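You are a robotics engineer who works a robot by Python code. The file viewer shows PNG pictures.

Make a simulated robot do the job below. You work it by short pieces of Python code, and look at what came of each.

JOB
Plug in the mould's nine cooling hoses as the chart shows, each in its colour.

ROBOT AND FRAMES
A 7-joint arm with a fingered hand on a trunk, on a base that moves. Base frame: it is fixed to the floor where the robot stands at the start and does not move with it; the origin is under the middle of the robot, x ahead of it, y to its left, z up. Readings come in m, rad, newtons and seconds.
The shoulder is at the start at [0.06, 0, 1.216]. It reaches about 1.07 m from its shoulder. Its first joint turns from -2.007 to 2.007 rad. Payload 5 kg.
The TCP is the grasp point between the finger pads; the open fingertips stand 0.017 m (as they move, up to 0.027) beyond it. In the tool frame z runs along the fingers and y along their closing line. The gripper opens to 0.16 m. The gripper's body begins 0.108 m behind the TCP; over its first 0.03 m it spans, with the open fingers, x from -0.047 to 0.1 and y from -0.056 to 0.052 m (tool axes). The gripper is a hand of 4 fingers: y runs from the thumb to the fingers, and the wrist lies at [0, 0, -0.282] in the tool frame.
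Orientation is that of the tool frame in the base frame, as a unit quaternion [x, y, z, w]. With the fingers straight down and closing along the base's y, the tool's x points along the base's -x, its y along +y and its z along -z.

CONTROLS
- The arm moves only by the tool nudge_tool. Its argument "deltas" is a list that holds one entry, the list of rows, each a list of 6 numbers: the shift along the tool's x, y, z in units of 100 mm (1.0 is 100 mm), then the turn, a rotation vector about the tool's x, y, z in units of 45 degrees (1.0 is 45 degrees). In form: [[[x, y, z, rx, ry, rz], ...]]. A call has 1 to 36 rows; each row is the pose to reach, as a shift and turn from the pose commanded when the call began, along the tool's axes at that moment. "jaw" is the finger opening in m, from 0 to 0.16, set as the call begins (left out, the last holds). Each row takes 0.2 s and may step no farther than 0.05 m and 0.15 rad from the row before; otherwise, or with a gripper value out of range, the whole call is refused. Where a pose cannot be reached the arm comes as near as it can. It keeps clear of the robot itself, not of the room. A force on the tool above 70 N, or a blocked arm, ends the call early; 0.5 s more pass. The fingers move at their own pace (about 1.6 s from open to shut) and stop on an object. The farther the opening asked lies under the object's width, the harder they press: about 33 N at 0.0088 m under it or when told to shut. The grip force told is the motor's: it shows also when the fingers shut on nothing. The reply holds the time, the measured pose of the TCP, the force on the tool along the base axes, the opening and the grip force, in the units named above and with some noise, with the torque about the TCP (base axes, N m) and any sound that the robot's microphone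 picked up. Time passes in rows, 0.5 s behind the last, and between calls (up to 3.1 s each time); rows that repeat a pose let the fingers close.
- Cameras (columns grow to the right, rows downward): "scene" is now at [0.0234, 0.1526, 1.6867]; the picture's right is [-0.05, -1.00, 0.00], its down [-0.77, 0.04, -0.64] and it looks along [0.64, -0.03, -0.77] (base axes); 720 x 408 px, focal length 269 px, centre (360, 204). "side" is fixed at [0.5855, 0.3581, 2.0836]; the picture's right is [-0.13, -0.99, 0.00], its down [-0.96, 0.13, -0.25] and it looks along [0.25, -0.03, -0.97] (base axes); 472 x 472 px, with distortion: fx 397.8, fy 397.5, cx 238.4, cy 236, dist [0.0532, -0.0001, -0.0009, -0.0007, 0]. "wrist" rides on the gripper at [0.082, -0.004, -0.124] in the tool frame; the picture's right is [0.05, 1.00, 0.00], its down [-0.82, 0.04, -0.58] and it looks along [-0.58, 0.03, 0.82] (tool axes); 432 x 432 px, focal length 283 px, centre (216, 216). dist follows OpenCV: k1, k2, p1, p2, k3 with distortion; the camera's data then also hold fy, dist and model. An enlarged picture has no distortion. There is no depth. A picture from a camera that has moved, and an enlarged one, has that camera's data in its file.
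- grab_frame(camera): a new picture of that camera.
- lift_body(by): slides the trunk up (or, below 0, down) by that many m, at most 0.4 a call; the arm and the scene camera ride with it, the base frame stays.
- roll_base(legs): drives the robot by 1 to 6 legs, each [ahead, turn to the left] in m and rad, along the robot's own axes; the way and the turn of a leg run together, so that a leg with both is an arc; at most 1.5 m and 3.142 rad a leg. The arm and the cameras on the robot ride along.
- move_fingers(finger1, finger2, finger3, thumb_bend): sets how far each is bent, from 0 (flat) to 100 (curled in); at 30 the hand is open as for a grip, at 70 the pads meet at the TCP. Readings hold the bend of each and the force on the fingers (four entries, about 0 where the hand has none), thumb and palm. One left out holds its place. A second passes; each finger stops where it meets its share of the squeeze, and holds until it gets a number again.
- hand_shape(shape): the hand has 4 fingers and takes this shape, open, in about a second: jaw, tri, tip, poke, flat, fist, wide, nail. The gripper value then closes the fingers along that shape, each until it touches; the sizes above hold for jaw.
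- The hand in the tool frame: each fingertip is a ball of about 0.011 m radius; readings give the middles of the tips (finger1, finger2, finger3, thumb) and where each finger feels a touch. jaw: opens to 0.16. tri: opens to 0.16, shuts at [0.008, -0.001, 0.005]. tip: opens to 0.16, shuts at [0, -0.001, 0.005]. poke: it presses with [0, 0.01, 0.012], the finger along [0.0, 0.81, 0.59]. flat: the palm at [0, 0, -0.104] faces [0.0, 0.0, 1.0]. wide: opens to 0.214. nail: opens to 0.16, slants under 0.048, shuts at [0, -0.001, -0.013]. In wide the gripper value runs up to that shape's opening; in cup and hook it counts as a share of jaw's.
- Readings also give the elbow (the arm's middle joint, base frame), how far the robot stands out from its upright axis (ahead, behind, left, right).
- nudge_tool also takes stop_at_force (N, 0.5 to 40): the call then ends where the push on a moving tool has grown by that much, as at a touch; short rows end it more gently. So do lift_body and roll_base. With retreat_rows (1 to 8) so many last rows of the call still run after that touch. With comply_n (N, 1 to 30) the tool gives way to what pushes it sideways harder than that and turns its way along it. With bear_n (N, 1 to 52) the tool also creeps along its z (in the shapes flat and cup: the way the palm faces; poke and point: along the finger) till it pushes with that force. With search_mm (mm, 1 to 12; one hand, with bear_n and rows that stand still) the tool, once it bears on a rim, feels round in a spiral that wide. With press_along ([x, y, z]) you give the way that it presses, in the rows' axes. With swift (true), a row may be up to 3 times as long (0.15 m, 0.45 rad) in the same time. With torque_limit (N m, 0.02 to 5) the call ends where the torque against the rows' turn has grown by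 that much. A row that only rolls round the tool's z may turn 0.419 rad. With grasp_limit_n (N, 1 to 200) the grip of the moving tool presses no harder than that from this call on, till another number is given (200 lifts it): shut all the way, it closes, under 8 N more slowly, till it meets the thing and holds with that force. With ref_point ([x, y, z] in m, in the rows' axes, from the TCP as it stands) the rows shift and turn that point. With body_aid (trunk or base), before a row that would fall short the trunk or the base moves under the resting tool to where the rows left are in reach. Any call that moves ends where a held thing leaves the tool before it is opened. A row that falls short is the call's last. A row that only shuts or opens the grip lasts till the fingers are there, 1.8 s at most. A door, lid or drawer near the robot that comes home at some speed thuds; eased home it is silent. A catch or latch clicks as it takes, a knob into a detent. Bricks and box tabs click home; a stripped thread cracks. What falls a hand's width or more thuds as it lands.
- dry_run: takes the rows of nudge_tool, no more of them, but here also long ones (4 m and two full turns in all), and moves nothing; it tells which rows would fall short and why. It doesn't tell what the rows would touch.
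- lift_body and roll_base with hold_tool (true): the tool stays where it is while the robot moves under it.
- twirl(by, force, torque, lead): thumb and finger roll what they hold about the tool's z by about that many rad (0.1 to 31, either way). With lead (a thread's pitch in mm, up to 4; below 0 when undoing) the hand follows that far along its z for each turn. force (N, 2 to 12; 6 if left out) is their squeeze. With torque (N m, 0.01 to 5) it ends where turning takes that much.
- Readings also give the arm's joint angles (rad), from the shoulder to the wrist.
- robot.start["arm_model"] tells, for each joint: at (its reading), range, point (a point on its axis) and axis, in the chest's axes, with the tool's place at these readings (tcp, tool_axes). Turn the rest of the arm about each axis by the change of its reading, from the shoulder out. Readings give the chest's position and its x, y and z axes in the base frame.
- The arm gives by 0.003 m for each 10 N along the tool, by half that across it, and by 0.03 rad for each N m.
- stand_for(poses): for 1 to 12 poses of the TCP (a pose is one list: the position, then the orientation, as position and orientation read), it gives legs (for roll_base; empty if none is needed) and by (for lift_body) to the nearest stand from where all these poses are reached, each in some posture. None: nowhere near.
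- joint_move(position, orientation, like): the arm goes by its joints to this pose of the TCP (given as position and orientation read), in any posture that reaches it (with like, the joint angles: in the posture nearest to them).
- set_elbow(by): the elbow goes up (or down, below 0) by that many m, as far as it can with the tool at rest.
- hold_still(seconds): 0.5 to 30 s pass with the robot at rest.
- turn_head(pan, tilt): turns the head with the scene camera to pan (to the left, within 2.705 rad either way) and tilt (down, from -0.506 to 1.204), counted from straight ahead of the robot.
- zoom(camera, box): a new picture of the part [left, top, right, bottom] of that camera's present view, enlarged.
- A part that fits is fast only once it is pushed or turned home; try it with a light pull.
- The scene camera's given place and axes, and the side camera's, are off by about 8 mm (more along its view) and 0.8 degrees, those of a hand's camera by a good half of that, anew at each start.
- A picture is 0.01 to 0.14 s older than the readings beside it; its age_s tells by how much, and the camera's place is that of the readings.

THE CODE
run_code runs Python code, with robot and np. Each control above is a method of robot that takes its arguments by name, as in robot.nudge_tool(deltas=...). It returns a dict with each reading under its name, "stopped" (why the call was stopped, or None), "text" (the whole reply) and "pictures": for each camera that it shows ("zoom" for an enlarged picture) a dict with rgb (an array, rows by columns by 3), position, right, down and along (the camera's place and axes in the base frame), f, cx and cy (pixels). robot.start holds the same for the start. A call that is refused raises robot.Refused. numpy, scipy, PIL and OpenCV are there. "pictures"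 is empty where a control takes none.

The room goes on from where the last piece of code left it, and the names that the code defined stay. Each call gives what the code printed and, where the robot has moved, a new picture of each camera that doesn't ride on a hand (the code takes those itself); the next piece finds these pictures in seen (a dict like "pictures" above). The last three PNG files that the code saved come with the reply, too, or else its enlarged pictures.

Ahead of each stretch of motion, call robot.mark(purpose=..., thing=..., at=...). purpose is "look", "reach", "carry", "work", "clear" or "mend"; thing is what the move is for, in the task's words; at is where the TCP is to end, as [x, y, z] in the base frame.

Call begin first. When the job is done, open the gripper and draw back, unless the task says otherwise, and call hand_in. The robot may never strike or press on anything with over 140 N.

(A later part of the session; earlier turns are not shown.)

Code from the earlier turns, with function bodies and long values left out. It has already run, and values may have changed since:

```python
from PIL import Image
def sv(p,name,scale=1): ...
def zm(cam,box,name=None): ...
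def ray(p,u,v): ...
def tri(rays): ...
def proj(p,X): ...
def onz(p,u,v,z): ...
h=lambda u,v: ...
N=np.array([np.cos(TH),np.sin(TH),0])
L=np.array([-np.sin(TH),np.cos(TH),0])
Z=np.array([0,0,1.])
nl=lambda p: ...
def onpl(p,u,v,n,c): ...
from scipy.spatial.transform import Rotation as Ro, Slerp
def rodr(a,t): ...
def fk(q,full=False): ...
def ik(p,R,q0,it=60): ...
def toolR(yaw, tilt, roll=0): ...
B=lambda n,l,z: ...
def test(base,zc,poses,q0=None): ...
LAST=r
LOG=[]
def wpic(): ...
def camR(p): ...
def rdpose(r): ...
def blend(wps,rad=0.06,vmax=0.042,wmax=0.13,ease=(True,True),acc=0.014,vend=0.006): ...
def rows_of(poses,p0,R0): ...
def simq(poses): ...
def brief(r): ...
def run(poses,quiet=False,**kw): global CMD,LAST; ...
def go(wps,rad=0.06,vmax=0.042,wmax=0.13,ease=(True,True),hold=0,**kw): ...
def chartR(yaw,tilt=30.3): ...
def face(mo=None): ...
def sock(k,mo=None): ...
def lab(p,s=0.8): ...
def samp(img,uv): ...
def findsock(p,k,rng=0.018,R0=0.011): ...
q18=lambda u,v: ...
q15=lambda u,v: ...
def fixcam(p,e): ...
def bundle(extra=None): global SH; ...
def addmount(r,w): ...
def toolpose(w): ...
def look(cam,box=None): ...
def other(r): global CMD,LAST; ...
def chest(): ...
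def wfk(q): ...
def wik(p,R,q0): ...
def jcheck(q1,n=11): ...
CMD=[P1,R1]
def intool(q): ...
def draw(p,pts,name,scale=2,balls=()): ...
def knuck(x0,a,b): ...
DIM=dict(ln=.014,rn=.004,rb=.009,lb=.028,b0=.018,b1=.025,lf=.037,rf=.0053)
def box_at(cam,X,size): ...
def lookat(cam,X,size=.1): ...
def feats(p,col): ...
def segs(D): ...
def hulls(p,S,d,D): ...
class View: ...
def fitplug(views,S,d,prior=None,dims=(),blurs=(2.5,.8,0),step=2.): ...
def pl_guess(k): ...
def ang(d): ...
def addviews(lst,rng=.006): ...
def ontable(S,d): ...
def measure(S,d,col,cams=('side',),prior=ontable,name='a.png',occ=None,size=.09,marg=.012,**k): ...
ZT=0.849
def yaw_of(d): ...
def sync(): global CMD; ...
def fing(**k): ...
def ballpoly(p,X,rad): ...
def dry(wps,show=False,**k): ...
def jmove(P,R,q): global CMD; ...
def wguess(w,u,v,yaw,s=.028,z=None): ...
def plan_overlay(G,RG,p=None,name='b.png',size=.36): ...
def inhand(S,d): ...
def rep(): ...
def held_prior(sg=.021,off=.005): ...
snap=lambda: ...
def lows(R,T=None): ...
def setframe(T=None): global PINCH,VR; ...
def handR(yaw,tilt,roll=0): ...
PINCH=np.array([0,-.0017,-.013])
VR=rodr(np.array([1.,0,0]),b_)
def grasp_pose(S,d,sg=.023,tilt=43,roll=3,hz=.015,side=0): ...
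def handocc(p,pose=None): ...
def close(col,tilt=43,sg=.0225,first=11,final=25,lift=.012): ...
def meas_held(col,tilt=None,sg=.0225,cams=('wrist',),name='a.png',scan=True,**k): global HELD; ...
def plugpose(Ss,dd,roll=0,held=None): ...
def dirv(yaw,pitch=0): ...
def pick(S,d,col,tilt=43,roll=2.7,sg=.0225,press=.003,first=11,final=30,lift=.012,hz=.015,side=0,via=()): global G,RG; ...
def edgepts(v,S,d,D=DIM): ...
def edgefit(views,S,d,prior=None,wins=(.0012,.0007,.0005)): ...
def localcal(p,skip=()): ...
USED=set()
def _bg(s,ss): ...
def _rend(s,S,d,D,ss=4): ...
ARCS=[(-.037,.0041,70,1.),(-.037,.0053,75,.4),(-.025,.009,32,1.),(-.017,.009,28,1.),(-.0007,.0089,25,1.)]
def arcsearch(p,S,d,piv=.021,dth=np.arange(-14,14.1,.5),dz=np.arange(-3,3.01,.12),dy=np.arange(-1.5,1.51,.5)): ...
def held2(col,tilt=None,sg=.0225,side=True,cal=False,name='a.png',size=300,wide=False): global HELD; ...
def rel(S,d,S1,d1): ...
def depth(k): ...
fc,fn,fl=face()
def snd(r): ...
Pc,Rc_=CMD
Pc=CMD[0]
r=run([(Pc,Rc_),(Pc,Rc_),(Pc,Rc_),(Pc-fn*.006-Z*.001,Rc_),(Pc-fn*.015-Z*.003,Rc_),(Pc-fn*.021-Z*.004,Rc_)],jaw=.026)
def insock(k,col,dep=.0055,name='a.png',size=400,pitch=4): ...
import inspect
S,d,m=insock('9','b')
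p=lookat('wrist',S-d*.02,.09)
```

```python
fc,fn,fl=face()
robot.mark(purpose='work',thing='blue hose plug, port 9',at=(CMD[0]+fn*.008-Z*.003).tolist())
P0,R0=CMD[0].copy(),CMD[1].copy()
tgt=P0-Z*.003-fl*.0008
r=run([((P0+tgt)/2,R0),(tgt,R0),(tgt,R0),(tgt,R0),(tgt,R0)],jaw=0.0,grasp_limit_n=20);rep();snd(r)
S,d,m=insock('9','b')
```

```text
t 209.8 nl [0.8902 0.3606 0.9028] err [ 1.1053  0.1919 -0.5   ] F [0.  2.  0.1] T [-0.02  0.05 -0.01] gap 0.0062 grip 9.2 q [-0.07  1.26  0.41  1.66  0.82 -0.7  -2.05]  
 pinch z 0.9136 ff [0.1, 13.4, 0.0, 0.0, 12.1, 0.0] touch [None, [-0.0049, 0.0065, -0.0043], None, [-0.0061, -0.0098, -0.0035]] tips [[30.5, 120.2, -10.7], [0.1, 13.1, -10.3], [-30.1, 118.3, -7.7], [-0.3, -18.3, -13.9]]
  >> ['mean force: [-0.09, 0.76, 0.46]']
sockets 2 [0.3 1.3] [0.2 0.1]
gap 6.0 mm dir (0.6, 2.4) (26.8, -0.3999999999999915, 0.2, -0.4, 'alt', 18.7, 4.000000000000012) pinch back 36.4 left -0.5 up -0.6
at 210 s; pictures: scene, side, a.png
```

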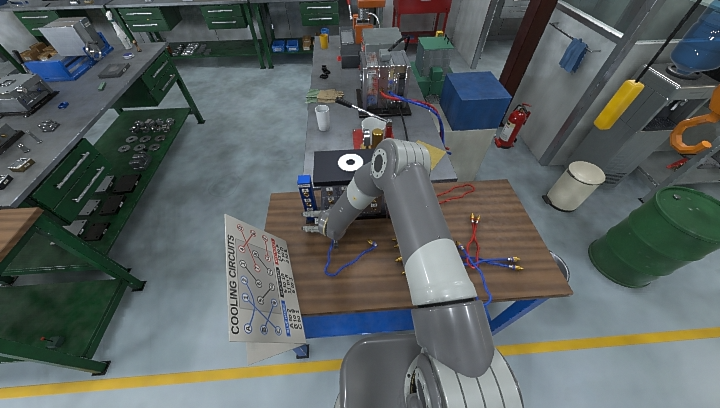

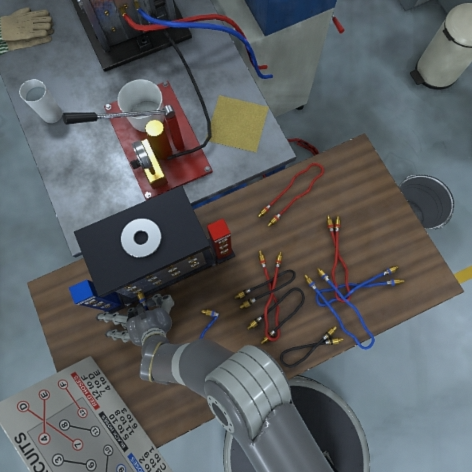

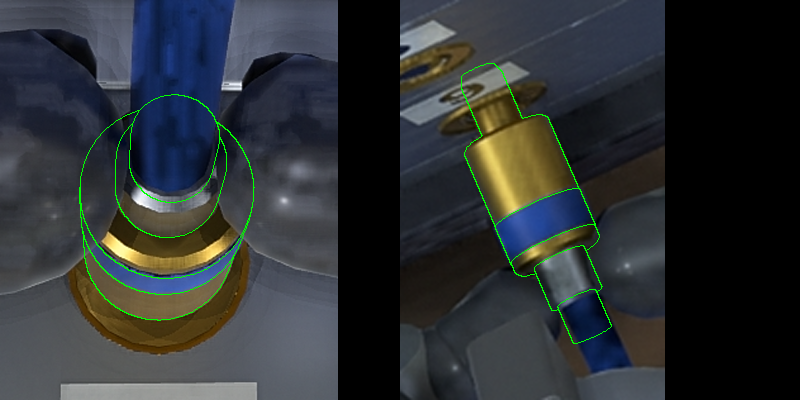

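```python
P0,R0=CMD[0].copy(),CMD[1].copy()
u=fn-Z*.22
r=run([(P0+u*x,R0) for x in np.arange(.002,.0141,.002)],stop_at_force=35);rep();snd(r)
S,d,m=insock('9','b',dep=.002)
```

```text
t 211.4 nl [0.8933 0.3609 0.8985] err [-9.8298  0.6305 -1.72  ] F [-20.7  -1.7   1.4] T [ 0.08 -0.17  0.03] gap 0.007 grip 19.9 q [-0.08  1.27  0.4   1.63  0.82 -0.68 -2.06]  
 pinch z 0.9083 ff [0.0, 21.5, 1.2, 0.0, 24.1, 0.1] touch [None, [-0.0033, 0.0054, -0.0073], [-0.0384, 0.0953, 0.0099], [-0.0072, -0.0079, -0.0069]] tips [[30.4, 103.1, 1.9], [0.4, 12.8, -11.4], [-29.9, 95.8, 3.9], [0.0, -17.0, -15.1]]
sockets 1 [ 0.3 -0.2] [0. 0.]
gap 5.8 mm dir (0.4, 4.7) (27.2, 1.6000000000000103, 0.4, -0.4, 'alt', 17.6, -1.5999999999999925) pinch back 34.0 left -0.1 up -2.3
at 211 s; pictures: scene, side, a.png
```

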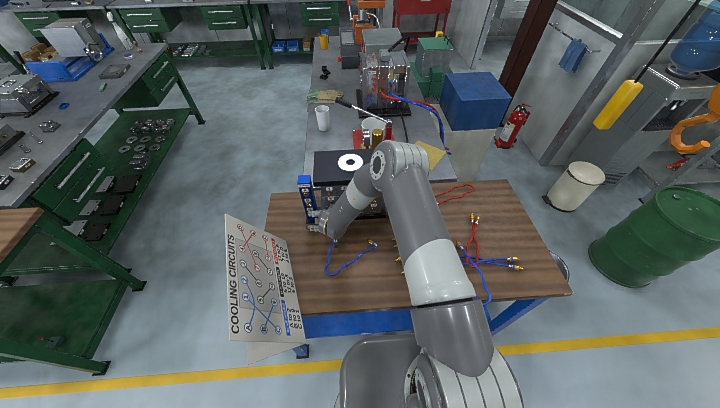

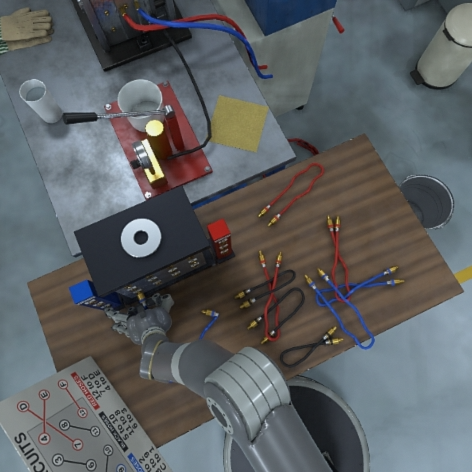

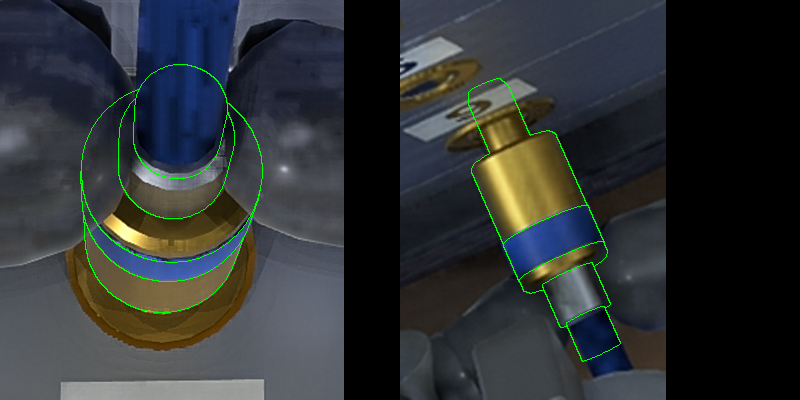

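```python
r=fing(finger1=0,finger3=0);brief(r);rep();snd(r)
S,d,m=insock('9','b',dep=.005)
P,R=toolpose(wpic());print(nl(P),nl(CMD[0]),np.degrees(Ro.from_matrix(R@CMD[1].T).as_rotvec())@np.c_[N,L,Z])
```

```text
bend [15.0, 74.0, 5.0, 58.0] tips [[29.3, 107.1, -0.3], [0.1, 11.7, -13.1], [-30.2, 119.0, -10.4], [0.0, -17.0, -15.1]] ff [0.0, 20.8, 0.2, 0.1, 21.2, 0.0] grip 21.1 F [-19.6, -6.1, 1.0]
t 212.3 nl [0.8936 0.3613 0.8981] err [-9.4851  1.0442 -2.12  ] F [-20.5   0.3   1. ] T [ 0.01 -0.19 -0.08] gap 0.1138 grip 21.1 q [-0.08  1.27  0.4   1.63  0.82 -0.68 -2.06]  
 pinch z 0.9081 ff [0.0, 20.8, 0.2, 0.1, 21.2, 0.0] touch [None, [-0.004, 0.0042, -0.0069], None, [-0.0063, -0.0092, -0.0084]] tips [[29.3, 107.1, -0.3], [0.1, 11.7, -13.1], [-30.2, 119.0, -10.4], [0.0, -17.0, -15.1]]
  >> ['mean force: [-19.84, -7.15, 0.42]']
sockets 1 [0.8 0.2] [0. 0.]
gap 5.7 mm dir (0.3, 5.0) (26.9, 2.0000000000000107, 0.5, -0.4, 'alt', 18.0, -1.1999999999999922) pinch back 34.1 left -0.5 up -1.9
[0.8933 0.3612 0.8983] [0.9031 0.3603 0.9002] [ 0.2107  0.3347 -0.0017]
at 212 s; pictures: scene, side, a.png
```

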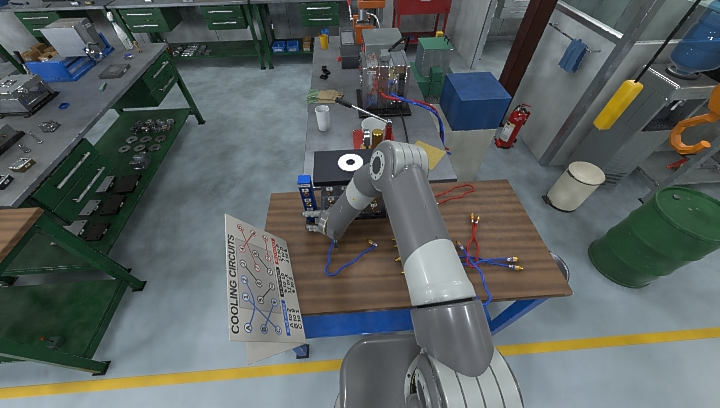

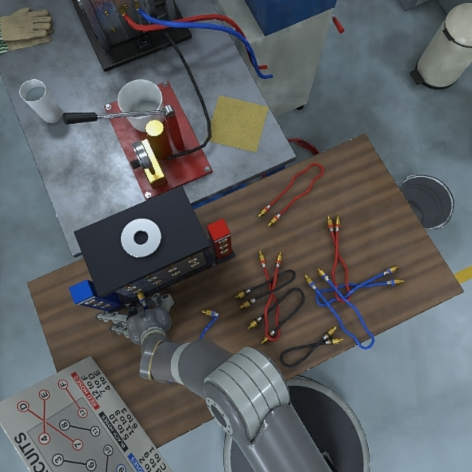

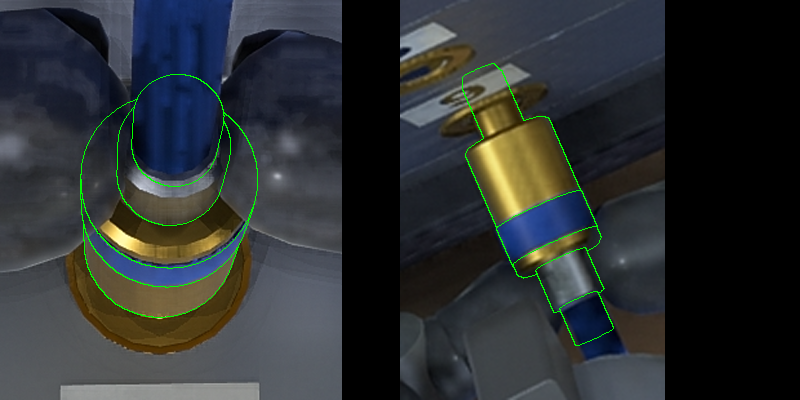

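```python
P0,R0=CMD[0].copy(),CMD[1].copy()
r=run([(P0+Z*x+fn*x*.3,R0) for x in (.0015,.003,.0045,.005)]);rep();snd(r)
S,d,m=insock('9','b',dep=.005,pitch=1)
```

```text
t 213.4 nl [0.8978 0.3609 0.9012] err [-6.8076  0.6404 -4.02  ] F [-13.4   1.3  -0.7] T [-0.03 -0.03 -0.03] gap 0.1139 grip 20.1 q [-0.09  1.26  0.39  1.63  0.83 -0.66 -2.07]  {'heard': 'snap'}
 pinch z 0.9113 ff [0.1, 22.2, 0.0, 0.0, 18.6, 0.0] touch [None, [-0.0052, 0.0055, -0.0065], None, [-0.0062, -0.0095, -0.007]] tips [[29.3, 107.1, -0.3], [-0.3, 12.4, -11.6], [-30.0, 124.8, -14.4], [0.0, -17.0, -15.1]]
  >> ['heard: snap']
sockets 1 [-0.4 -0.3] [0. 0.]
gap 0.6 mm dir (1.0, 0.0) (25.1, 8.881784197001252e-15, 0.6, -0.8, 'alt', 21.2, 3.2000000000000117) pinch back 33.7 left 0.1 up -2.4
at 214 s; pictures: scene, side, a.png
```

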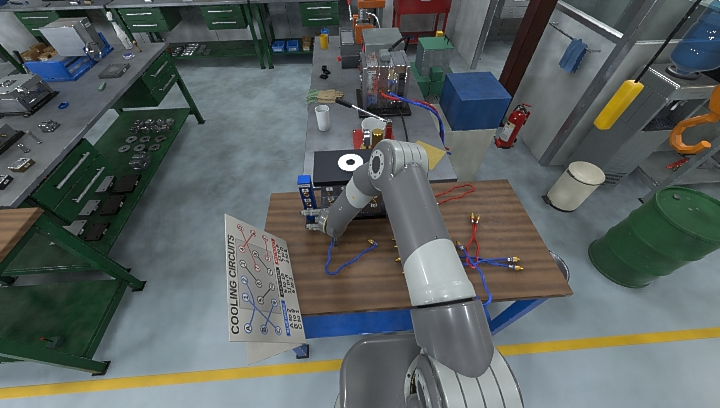

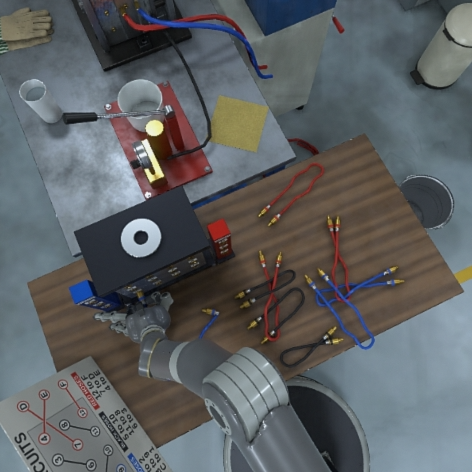

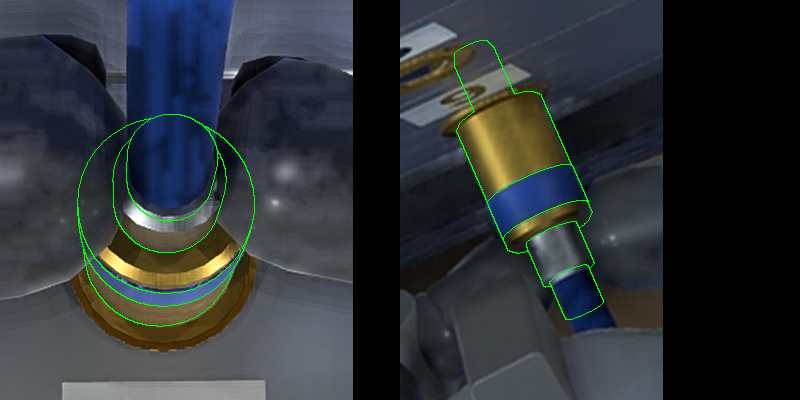

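```python
P0,R0=CMD[0].copy(),CMD[1].copy()
Pa=toolpose(wpic())[0]
tgt=Pa-fn*.003+Z*.0005
r=run([(P0+(tgt-P0)*x,R0) for x in (.35,.7,1,1)]);snd(r)
S,d,m=insock('9','b',dep=.001,pitch=0)
p=lookat('side',B(.74,.24,ZT),.25);sv(p,'b.png',2)
```

```text
t 214.6 nl [0.8979 0.3587 0.9021] err [ 3.032  -0.7218  0.1429] F [1.9 3.9 1. ] T [-0.03  0.07  0.01] gap 0.114 grip 15.9 q [-0.08  1.26  0.39  1.64  0.82 -0.68 -2.06]  
sockets 1 [0.2 1. ] [0. 0.]
gap 0.5 mm dir (1.0, 0.4) (24.6, 1.20000000000001, 0.3, -0.8, 'alt', 21.1, 4.800000000000013) pinch back 35.2 left 0.1 up -2.0
at 215 s; pictures: scene, side, a.png, b.png
```

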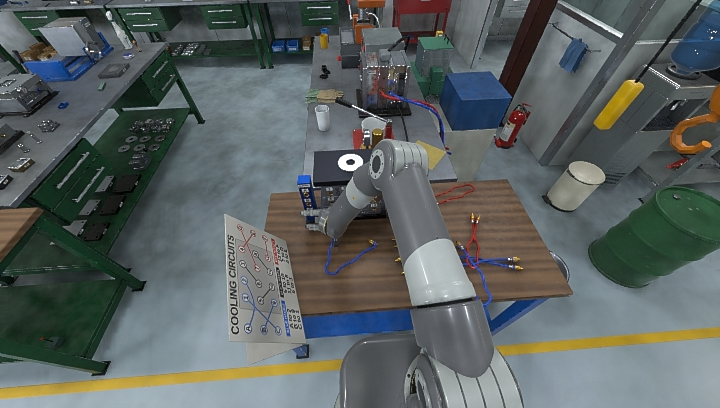

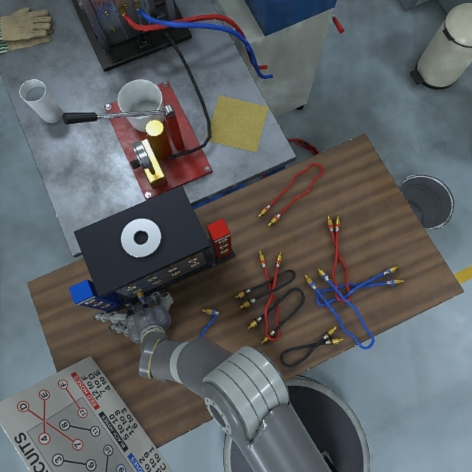

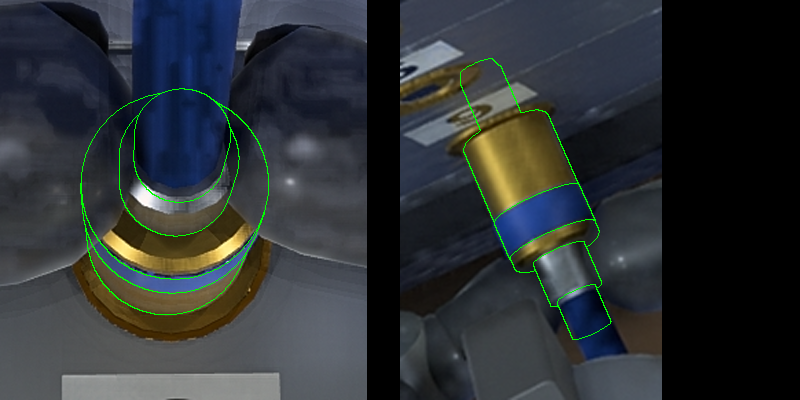

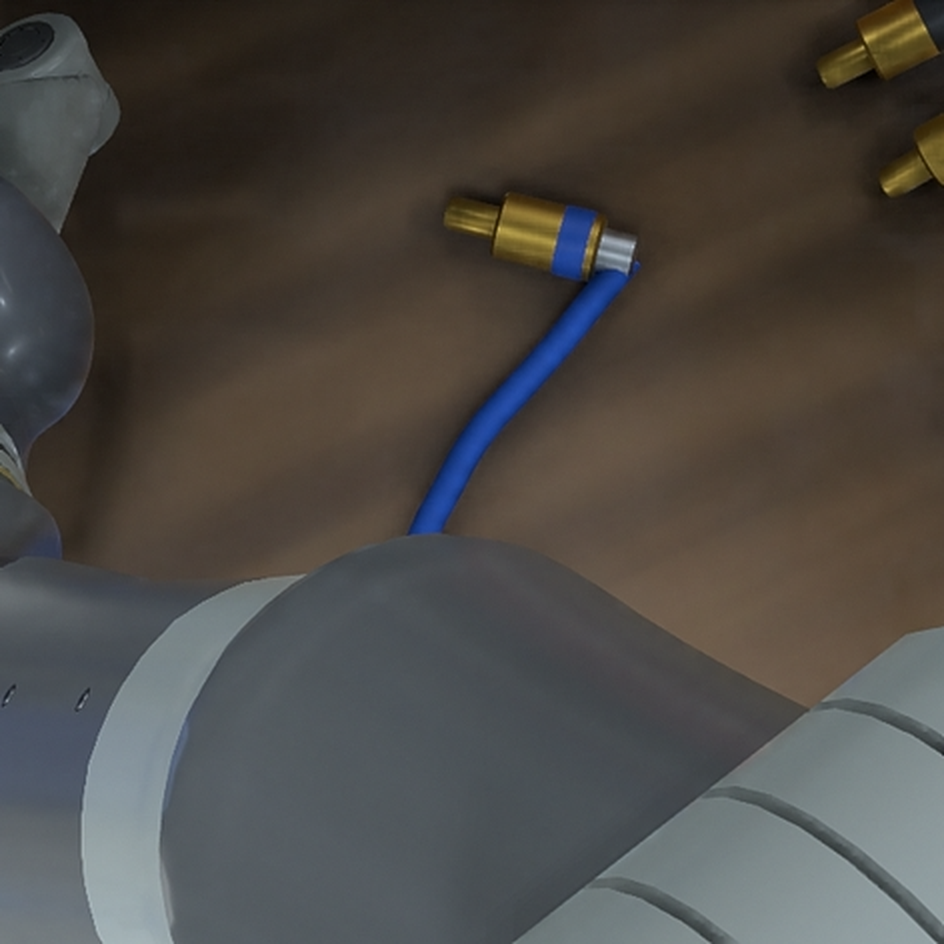

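```python
USED.add('9')
q=p
t_=onz(q,445/2,213/2,ZT+.009);f_=onz(q,636/2,256/2,ZT+.009);d=(t_-f_)/np.linalg.norm(t_-f_);S=(t_+f_)/2+d*.0115
S,d,im=measure(S,d,'b')
Sp,dp=S,d
print(np.degrees(Ro.from_matrix(VR).as_rotvec()))
HP={'f2':((0.0004,.0241,-.0117),.011),'th':((0.0004,-.0262,-.0144),.011),'f1':((.0294,.1251,-.0157),.011),'f3':((-.0297,.1205,-.0123),.011),'cam':((.082,-.004,-.124),.027),'thk':((0,-.062,-.04),.016),'f2k':((0,.05,-.025),.012),'f1k':((.03,.10,-.04),.012),'f3k':((-.03,.10,-.04),.012)}
def footprint(G,RG,cam='side',size=.4,name='b.png',scale=2,centre=None):
    import cv2
    q=lookat(cam,G if centre is None else centre,size);im=cv2.resize(q['rgb'],None,fx=scale,fy=scale,interpolation=cv2.INTER_CUBIC)
    for k,(c,r_) in HP.items():
        X=G+RG@np.array(c);h=X[2]-r_-ZT;Xb=np.array([X[0],X[1],ZT+.009])
        pts=np.array([proj(q,Xb+r_*(N*np.cos(a)+L*np.sin(a))) for a in np.linspace(0,6.3,20)]).reshape(-1,2)*scale
        cv2.polylines(im,[pts.astype(np.int32)],True,(0,255,0) if h>.02 else (255,255,0),1,cv2.LINE_AA)
        cv2.putText(im,'%s %.0f'%(k,h*1e3),tuple(pts.mean(0).astype(int)-[18,0]),0,.4,(255,255,255),1,cv2.LINE_AA)
    Image.fromarray(im).save(name)
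G,RG=grasp_pose(S,d,sg=.013,tilt=39,roll=2.1)
footprint(G,RG)
q1,e=wik(G,RG,np.array(LAST['joint angles']));print(q1.round(2),e)
```

```text
plug [0.7957 0.207  0.859 ] (50.8, 3.9) 250
[3.3 0.  0. ]
[ 0.82  1.53  0.74  1.72 -0.85  0.11 -2.41] 4.7764991402884584e-05
at 215 s; pictures: a.png, b.png
```

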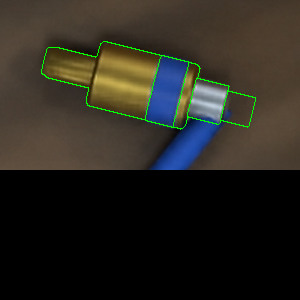

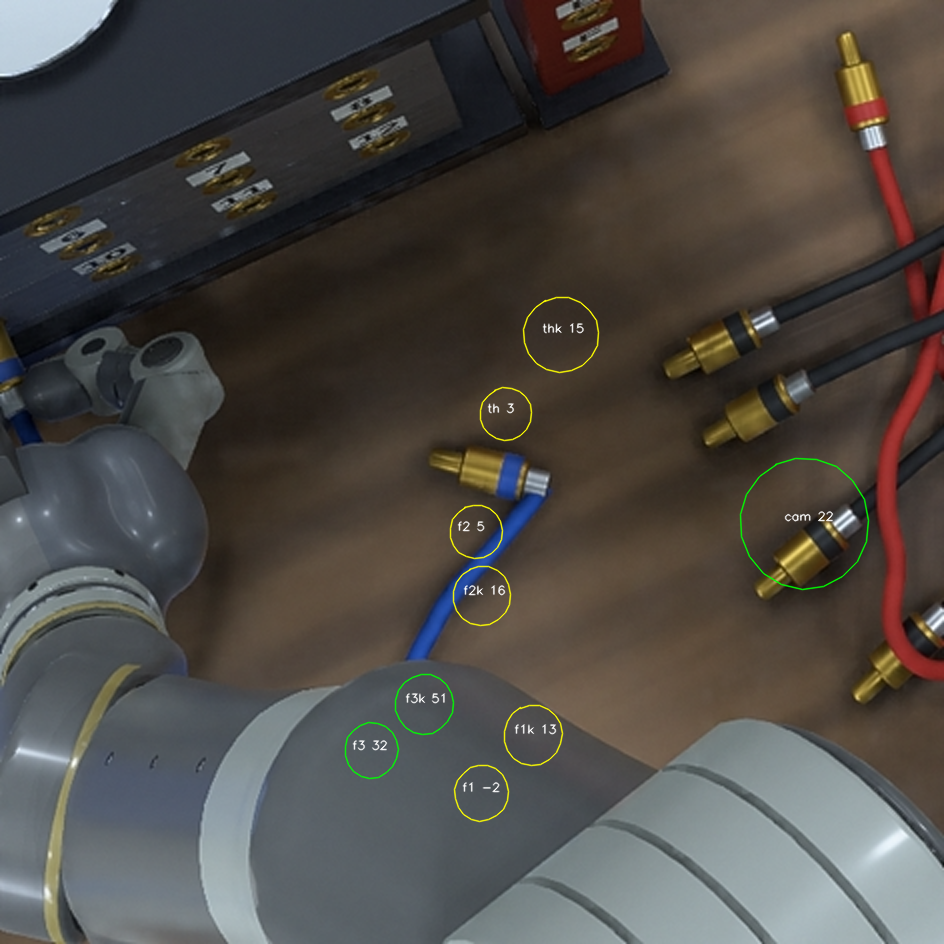

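```python
robot.mark(purpose='clear',thing='blue hose plug in port 9',at=(CMD[0]-fn*.04+Z*.05).tolist())
P0,R0=CMD[0].copy(),CMD[1].copy()
piv=Sp-dp*.037
Rs=handR(10,43,5)
def arcpt(yaw,x,y,h): 
    d=dirv(yaw,0);X=piv+d*x+np.cross(Z,d)*y;X[2]=ZT+h;return X
f2=np.array([.0004,.029,-.010])
hov=arcpt(51,.035,.025,.05)-Rs@f2
wps=[(P0-fn*.004+Z*.002,R0),(P0-fn*.02+Z*.04,R0),(hov+Z*.04+L*.03,Rs),(hov,Rs)]
poses=dry(wps,show=True,rad=.03,vmax=.035)
r=run([tuple(CMD)]*2+poses[:3],jaw=.036)
if not r['stopped']:
    robot.mark(purpose='reach',thing='blue hose, second plug',at=(hov-Z*.035).tolist())
    r=run(poses[3:]);rep()
S,d,im=measure(Sp,dp,'b',cams=('side','wrist'),occ=handocc)
sv(look('wrist'),'b.png',1.5)
```

```text
10 rows
[[-0.08  1.24  0.4   1.68  0.82 -0.7  -2.04  0.  ]
 [ 0.08  1.16  0.46  1.91  0.61 -0.78 -1.92  0.  ]
 [ 0.38  1.18  0.47  2.09  0.21 -0.85 -1.84  0.  ]
 [ 0.48  1.29  0.43  2.04  0.03 -0.84 -1.82  0.  ]]
t 217.4 nl [0.8645 0.3421 0.9419] err [ 0.017 -1.474  1.596] F [ 0.2  0.4 -0.2] T [ 0.01 -0.04  0.01] gap 0.0366 grip 0.0 q [-0.01  1.16  0.43  1.82  0.75 -0.74 -1.98]  
t 219.9 nl [0.7885 0.1947 0.8864] err [ 0.6531 -0.9978 -1.9087] F [-0.5 -0.8  0.2] T [0.04 0.03 0.  ] gap 0.0365 grip 0.1 q [ 0.49  1.28  0.44  2.04  0.03 -0.83 -1.83]  
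 pinch z 0.8973 ff [0.0, 0.0, 0.0, 0.1, 0.1, 0.0] touch None tips [[29.6, 125.5, -14.9], [-0.1, 28.3, -12.5], [-29.9, 122.0, -12.0], [-0.6, -31.4, -14.1]]
plug [0.7955 0.2066 0.8599] (50.5, -0.5) 923
at 220 s; pictures: scene, side, a.png, b.png
```

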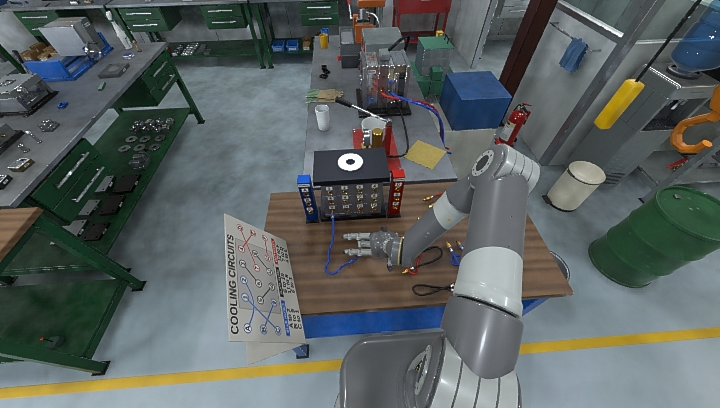

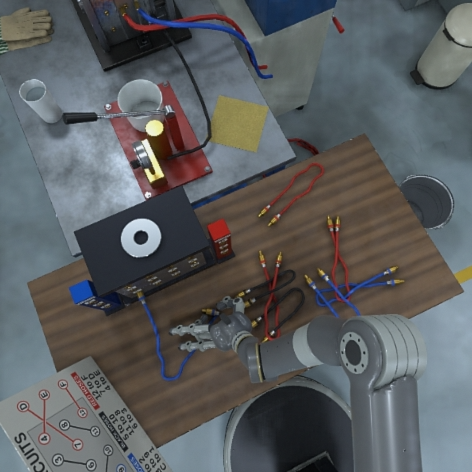

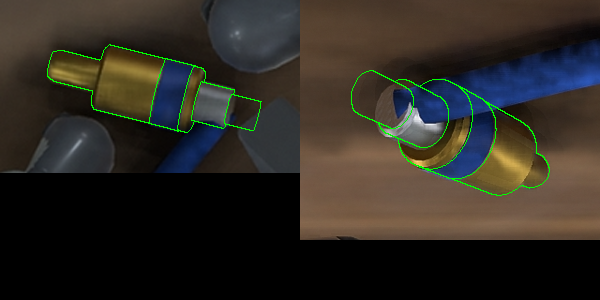

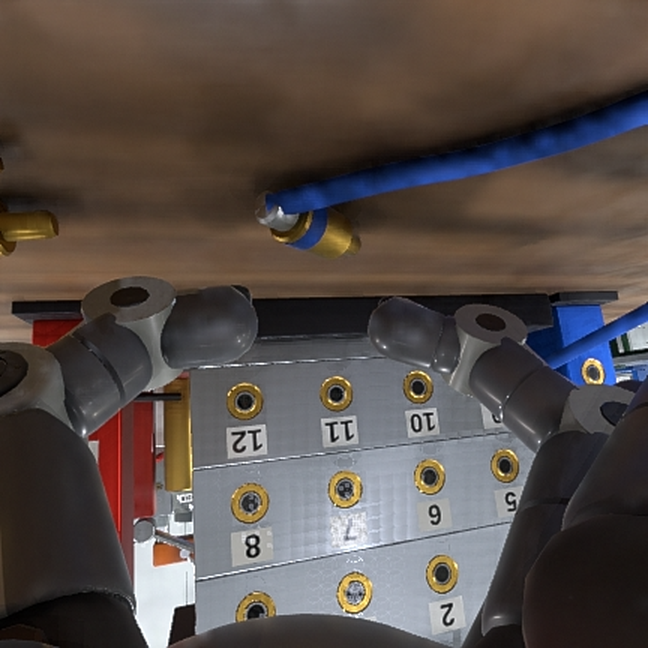

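```python
Sp,dp=S,d;piv=Sp-dp*.037
T=np.array(LAST['fingertips']);f2=T[1]
Rs=handR(10,40,2.5)
h=.0185
for i in range(4): print(i,round((h+(Rs@(T[i]-f2))[2])*1e3,1))
w=[(arcpt(50.5,.036,.026,h+.008)-Rs@f2,Rs),(arcpt(50.5,.035,.023,h)-Rs@f2,Rs)]
for y in (42,32,22,12,4): w.append((arcpt(y,.033,.0185,h)-Rs@f2,Rs))
d1=dirv(5,0);S1=piv+d1*.036
G,RG=grasp_pose(S1,d1,sg=.0225,tilt=43,roll=2.7)
w.append((G+Z*.012,RG))
robot.mark(purpose='work',thing='blue hose, second plug: turn it out of the fold',at=(G+Z*.012).tolist())
r=run(dry(w,rad=.004,vmax=.009,wmax=.1));rep()
S,d,im=measure(S1,d1,'b',cams=('side','wrist'),occ=handocc,marg=.02)
sv(look('wrist'),'b.png',1.5);sv(lookat('side',S1,.2),'c.png',1.5)
```

```text
0 9.8
1 18.5
2 45.5
3 14.8
t 222.6 nl [0.7963 0.181  0.8667] err [ 2.3896 -1.8805 -0.0054] F [-0.   0.2  0.6] T [-0.   -0.01  0.  ] gap 0.0356 grip 0.1 q [ 0.44  1.32  0.42  2.    0.18 -0.91 -1.83]  
 pinch z 0.8768 ff [0.1, 0.0, 0.0, 0.1, 0.0, 0.0] touch None tips [[29.6, 125.5, -14.9], [0.1, 28.9, -10.3], [-29.9, 122.0, -12.0], [-0.6, -31.4, -14.1]]
plug [0.815  0.1845 0.8591] (3.2, -2.7) 602
at 223 s; pictures: scene, side, a.png, b.png, c.png
```

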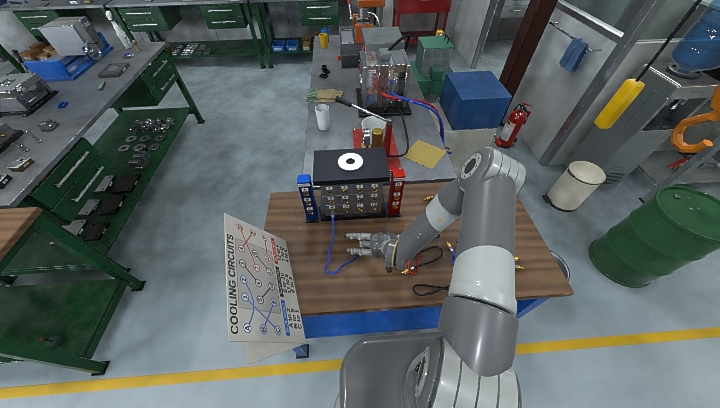

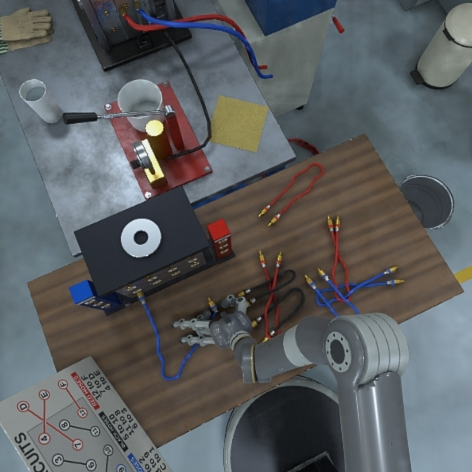

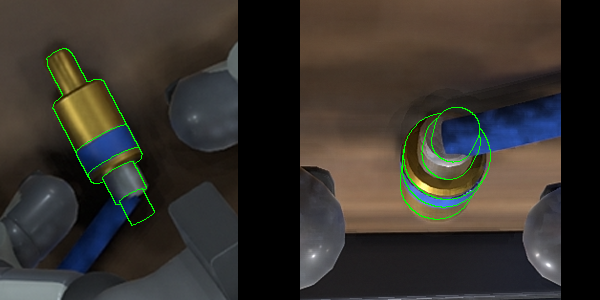

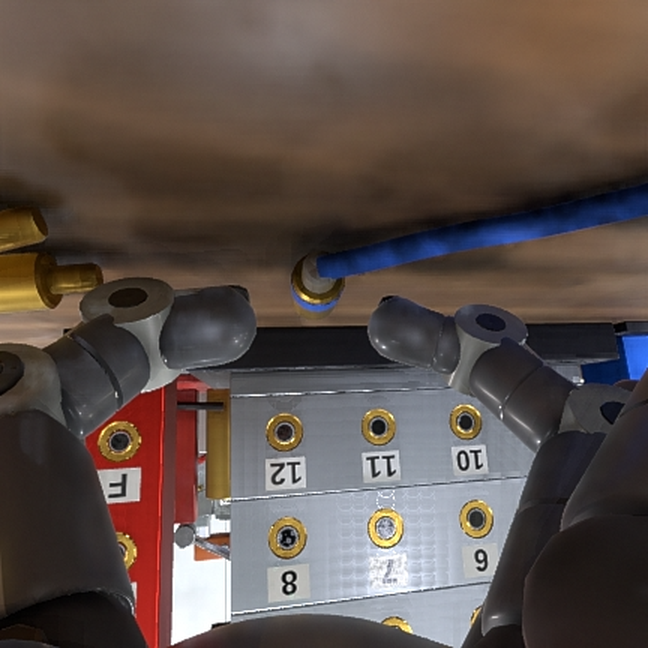

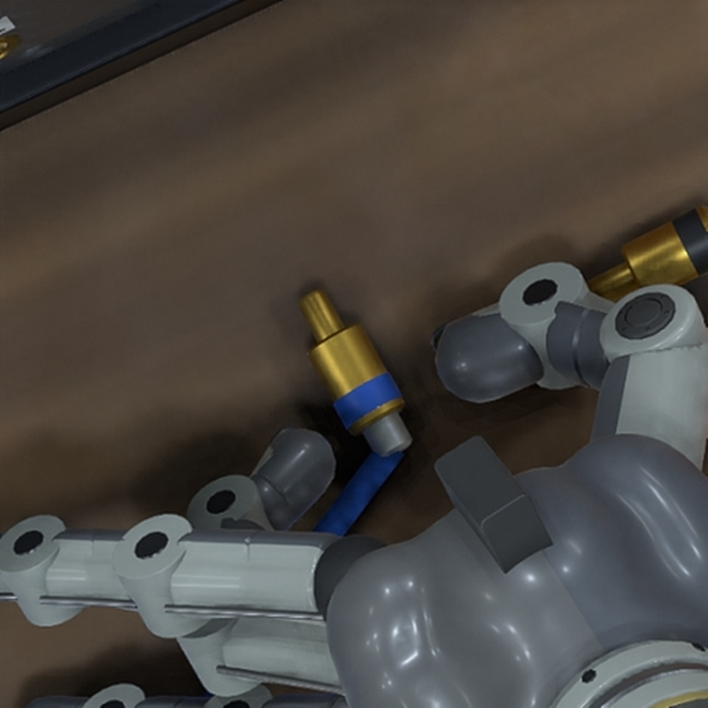

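```python
def pick(S,d,col,tilt=43,roll=2.7,sg=.0225,press=.003,first=11,final=30,lift=.012,hz=.015,side=0,via=(),jaw=.028):
    global G,RG
    G,RG=grasp_pose(S,d,sg=sg,tilt=tilt,roll=roll,hz=hz,side=side)
    kw={} if abs(LAST['finger_gap']-jaw)<.003 else dict(jaw=jaw)
    r=run(dry(list(via)+[(G+Z*.008,RG),(G-Z*press,RG)],rad=.004,vmax=.008 if not via else .015,wmax=.1),**kw);rep()
    P,R=toolpose(wpic());pz=((P+R@PINCH)[2]+(np.array(r['position'])+R@PINCH)[2])/2
    if pz>ZT+hz+.0032 or r['finger forces'][4]<.8 or r['finger forces'][1]>1.5: print('NOT SEATED',pz);return False
    return close(col,tilt,sg,first,final,lift)
robot.mark(purpose='reach',thing='blue hose, second plug',at=grasp_pose(S,d,sg=.0215)[0].tolist())
ok=pick(S,d,'b',sg=.0215,final=40)
if ok: S,d,im=held2('b',tilt=43,sg=.0215,cal=True)
sv(look('wrist'),'b.png',1.5)
```

```text
t 223.6 nl [0.8053 0.1861 0.8556] err [ 3.1576 -0.6523  3.8946] F [-1.1 -2.3 12.3] T [0.58 0.3  0.01] gap 0.0258 grip 0.0 q [ 0.43  1.38  0.43  1.95  0.2  -0.92 -1.83]  
 pinch z 0.8652 ff [6.4, 0.1, 0.0, 0.0, 5.7, 0.0] touch [[0.0366, 0.1244, -0.0093], None, None, [0.0071, -0.0263, -0.0039]] tips [[29.6, 125.5, -14.9], [0.6, 23.3, -12.8], [-29.8, 124.1, -13.9], [-0.2, -25.4, -14.8]]
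 pinch z 0.8654 ff [8.7, 7.9, 0.1, 0.1, 11.0, 0.0] touch [[0.0354, 0.1213, -0.0063], [0.0008, 0.0075, -0.0094], None, [0.0013, -0.0133, -0.0086]] tips [[29.8, 121.7, -11.7], [0.6, 13.7, -12.2], [-29.2, 112.4, -4.4], [-0.3, -20.3, -15.0]]
 pinch z 0.8771 ff [4.5, 27.7, 0.0, 0.0, 27.9, 0.0] touch [[0.037, 0.1052, 0.0061], [-0.002, 0.0072, -0.0037], None, [-0.0013, -0.0095, -0.0048]] tips [[29.7, 106.1, -1.3], [-0.4, 13.7, -11.1], [-29.8, 95.8, 5.6], [0.5, -19.0, -13.8]]
 pinch z 0.8749 ff [0.1, 27.7, 0.0, 0.1, 27.8, 0.0] touch [None, [-0.0024, 0.0067, -0.004], None, [-0.0004, -0.0098, -0.0053]] tips [[29.7, 125.0, -16.2], [-0.4, 13.7, -11.1], [-30.1, 125.6, -15.5], [0.5, -19.0, -13.8]]
sockets 2 [ 1.8 -0.4] [0.1 0.1]
plug [0.8163 0.185  0.8696] (-2.1, 2.0) ((21.6, 1.5, -0.1, 0.0, 'alt', 19.9, -1.75),) | pinch back 19.7 up 6.2, y 1.6, tilt 40.1 yaw -7.2
at 229 s; pictures: scene, side, a.png, b.png
```

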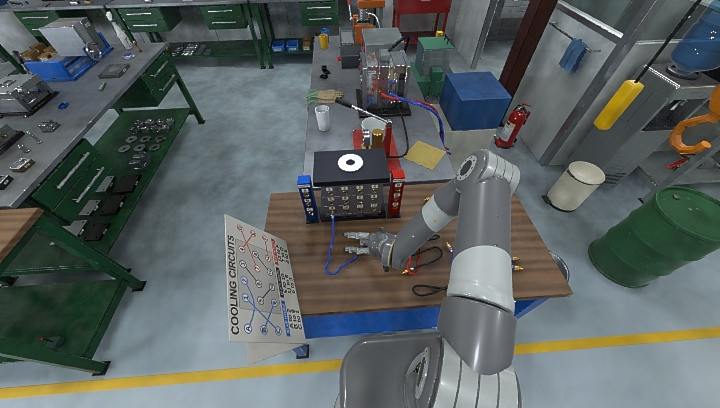

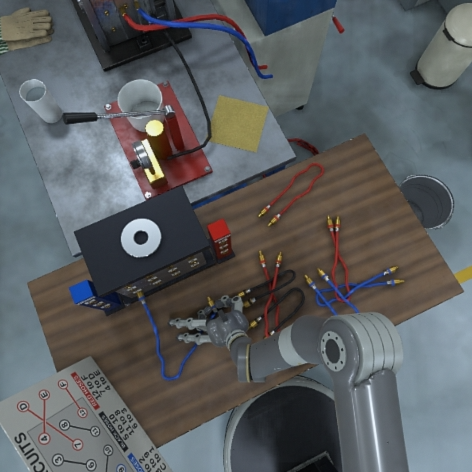

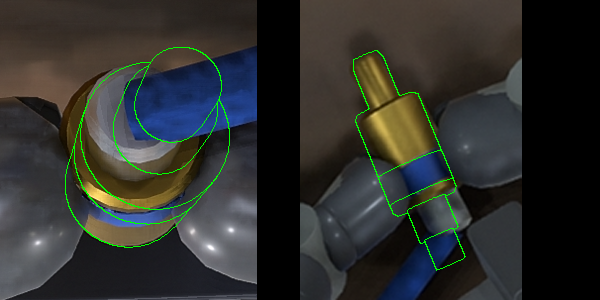

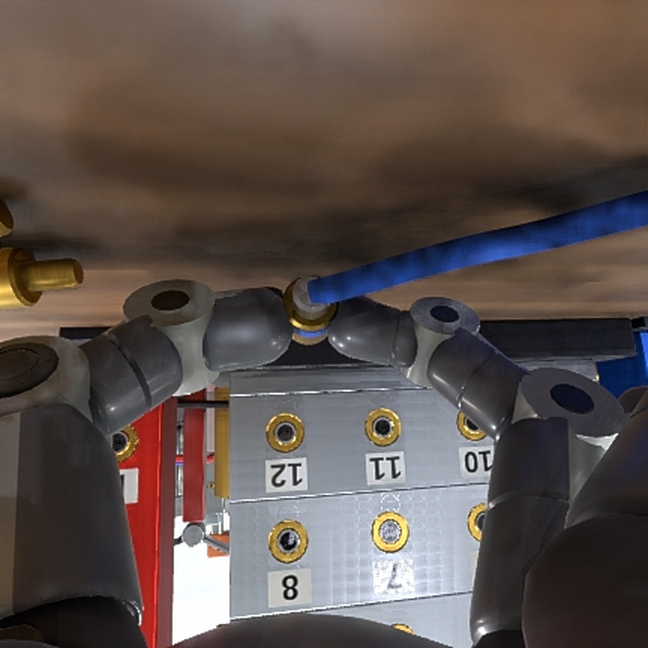

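```python
import linecache
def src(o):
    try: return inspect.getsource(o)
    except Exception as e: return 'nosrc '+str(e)
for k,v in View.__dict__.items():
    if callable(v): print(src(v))
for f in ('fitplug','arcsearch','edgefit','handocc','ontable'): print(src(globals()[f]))
```

```text
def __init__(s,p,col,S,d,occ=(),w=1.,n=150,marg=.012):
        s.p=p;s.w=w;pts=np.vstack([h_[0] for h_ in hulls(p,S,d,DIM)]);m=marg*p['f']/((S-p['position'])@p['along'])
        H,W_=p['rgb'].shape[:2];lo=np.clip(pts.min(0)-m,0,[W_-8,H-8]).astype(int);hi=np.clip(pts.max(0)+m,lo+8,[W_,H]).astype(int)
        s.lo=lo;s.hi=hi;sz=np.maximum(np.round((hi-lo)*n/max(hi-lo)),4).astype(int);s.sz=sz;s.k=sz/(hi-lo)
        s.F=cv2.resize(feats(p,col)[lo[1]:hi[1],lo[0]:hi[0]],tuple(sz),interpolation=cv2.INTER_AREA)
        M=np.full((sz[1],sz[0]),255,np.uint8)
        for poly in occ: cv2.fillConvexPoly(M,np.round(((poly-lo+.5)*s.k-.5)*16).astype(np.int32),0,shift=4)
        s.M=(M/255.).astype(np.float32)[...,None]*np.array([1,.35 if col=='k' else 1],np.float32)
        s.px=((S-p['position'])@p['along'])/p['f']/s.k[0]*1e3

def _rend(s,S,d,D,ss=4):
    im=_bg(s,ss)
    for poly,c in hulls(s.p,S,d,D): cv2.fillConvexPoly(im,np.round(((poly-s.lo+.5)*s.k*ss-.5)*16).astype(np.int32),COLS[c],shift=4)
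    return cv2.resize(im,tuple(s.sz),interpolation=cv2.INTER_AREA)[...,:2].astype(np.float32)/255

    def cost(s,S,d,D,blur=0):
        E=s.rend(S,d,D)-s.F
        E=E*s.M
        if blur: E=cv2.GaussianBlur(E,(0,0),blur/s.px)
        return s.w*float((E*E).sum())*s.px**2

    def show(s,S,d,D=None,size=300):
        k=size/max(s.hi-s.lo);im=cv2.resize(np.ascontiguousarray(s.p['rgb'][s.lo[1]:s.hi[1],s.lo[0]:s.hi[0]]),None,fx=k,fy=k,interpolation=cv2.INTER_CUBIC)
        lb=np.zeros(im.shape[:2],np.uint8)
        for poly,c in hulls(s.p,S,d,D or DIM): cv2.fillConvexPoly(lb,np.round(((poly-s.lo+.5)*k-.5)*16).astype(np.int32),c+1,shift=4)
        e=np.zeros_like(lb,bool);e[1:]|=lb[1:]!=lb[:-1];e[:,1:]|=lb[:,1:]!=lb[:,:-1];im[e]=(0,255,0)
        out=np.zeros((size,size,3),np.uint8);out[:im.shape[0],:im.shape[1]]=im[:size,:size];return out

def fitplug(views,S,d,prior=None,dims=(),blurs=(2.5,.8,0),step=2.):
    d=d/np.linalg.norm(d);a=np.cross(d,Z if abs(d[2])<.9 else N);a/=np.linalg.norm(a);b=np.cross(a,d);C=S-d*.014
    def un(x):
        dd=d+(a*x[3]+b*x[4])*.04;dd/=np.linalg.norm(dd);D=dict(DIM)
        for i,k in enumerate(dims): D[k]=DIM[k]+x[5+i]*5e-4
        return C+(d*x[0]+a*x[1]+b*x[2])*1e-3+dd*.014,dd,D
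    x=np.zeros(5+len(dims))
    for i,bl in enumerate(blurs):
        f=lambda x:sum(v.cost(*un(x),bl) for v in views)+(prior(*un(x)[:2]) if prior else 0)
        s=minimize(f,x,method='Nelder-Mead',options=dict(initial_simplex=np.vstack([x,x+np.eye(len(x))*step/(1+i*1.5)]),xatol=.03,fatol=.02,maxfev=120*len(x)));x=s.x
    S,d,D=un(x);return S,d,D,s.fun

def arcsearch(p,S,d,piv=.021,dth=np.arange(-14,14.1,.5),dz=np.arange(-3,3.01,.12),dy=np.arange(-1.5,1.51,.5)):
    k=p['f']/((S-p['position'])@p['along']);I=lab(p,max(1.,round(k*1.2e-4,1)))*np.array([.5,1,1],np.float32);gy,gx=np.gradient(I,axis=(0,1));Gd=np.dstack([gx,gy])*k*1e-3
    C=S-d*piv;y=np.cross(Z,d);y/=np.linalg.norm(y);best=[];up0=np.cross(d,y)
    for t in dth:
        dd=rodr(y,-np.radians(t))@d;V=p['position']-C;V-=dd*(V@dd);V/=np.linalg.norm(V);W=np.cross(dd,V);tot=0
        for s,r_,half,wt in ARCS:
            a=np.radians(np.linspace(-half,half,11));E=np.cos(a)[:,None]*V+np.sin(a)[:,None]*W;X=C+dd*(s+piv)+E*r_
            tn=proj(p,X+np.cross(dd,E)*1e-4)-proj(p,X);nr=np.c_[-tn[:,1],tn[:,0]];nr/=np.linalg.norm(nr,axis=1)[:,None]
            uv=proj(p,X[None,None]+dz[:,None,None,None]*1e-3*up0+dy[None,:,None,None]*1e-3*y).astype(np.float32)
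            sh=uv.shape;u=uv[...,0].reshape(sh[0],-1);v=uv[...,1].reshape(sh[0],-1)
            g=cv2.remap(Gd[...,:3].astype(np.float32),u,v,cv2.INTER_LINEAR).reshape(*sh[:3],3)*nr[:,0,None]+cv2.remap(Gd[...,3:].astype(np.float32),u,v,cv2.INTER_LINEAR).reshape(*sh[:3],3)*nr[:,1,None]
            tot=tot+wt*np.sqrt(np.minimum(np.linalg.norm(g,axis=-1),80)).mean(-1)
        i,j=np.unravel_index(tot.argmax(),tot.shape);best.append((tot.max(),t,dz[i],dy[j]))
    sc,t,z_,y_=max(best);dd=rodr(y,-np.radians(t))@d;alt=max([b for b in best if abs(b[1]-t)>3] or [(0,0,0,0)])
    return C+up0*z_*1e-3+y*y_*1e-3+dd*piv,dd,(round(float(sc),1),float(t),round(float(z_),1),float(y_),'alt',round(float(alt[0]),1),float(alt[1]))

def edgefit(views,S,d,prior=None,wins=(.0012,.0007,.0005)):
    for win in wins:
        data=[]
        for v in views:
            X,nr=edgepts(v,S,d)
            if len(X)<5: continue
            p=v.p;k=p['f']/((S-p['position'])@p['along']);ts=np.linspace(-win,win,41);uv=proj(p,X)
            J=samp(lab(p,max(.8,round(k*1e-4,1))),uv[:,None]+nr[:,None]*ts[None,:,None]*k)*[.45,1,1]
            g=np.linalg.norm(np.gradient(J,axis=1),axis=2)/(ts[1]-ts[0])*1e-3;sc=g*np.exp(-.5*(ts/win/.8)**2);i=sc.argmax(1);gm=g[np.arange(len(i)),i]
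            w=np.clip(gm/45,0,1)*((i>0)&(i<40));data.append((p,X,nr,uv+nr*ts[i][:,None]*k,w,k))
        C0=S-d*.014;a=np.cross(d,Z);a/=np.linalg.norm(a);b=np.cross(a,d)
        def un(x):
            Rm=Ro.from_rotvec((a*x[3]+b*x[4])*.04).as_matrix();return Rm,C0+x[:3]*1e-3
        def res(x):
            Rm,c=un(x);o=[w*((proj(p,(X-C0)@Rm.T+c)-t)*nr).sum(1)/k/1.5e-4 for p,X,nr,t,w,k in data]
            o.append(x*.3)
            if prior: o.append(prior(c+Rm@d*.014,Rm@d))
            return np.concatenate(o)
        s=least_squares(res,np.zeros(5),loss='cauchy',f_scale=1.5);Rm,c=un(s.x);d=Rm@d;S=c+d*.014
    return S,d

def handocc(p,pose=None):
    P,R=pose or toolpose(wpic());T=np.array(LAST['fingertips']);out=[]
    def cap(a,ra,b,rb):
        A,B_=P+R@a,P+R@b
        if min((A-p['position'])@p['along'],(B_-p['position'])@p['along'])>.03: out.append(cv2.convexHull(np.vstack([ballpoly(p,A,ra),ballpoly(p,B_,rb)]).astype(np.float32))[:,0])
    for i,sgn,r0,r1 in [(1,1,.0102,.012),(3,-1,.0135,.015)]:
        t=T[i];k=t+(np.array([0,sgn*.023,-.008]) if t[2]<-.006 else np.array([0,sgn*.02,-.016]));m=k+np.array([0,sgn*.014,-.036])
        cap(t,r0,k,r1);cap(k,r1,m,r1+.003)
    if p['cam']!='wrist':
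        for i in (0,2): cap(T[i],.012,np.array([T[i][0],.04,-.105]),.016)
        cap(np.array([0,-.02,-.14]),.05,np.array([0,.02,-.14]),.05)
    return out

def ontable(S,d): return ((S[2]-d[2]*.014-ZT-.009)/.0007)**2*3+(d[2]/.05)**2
at 229 s; pictures: none, as the robot has not moved
```

```python
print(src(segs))
_segs0=segs
SW=True
def segs(D):
    s=_segs0(D)
    return [x for x in s if not (SW and min(x[0],x[2])<-D['lf']-.001)]
ARCS0=list(ARCS)
def swivel(b):
    global SW,ARCS
    SW=b;ARCS=[(-0.037,0.0053,70,1.0),(-0.028,0.0078,32,.7)]+ARCS0[2:] if b else list(ARCS0)
swivel(True)
S,d,im=held2('b',tilt=43,sg=.0215,cal=True,size=450)
```

```text
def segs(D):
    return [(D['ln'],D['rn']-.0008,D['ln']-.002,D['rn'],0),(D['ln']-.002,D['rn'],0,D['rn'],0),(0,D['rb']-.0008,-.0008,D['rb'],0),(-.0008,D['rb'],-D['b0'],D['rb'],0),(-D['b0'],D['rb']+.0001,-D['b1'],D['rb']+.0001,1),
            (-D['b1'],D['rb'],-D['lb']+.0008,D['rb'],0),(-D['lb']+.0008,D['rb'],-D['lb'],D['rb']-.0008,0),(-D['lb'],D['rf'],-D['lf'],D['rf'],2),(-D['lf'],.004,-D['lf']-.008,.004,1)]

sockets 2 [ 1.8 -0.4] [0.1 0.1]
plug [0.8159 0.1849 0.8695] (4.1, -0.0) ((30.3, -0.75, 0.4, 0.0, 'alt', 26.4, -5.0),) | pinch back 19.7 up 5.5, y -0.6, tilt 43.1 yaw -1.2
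at 229 s; pictures: a.png
```

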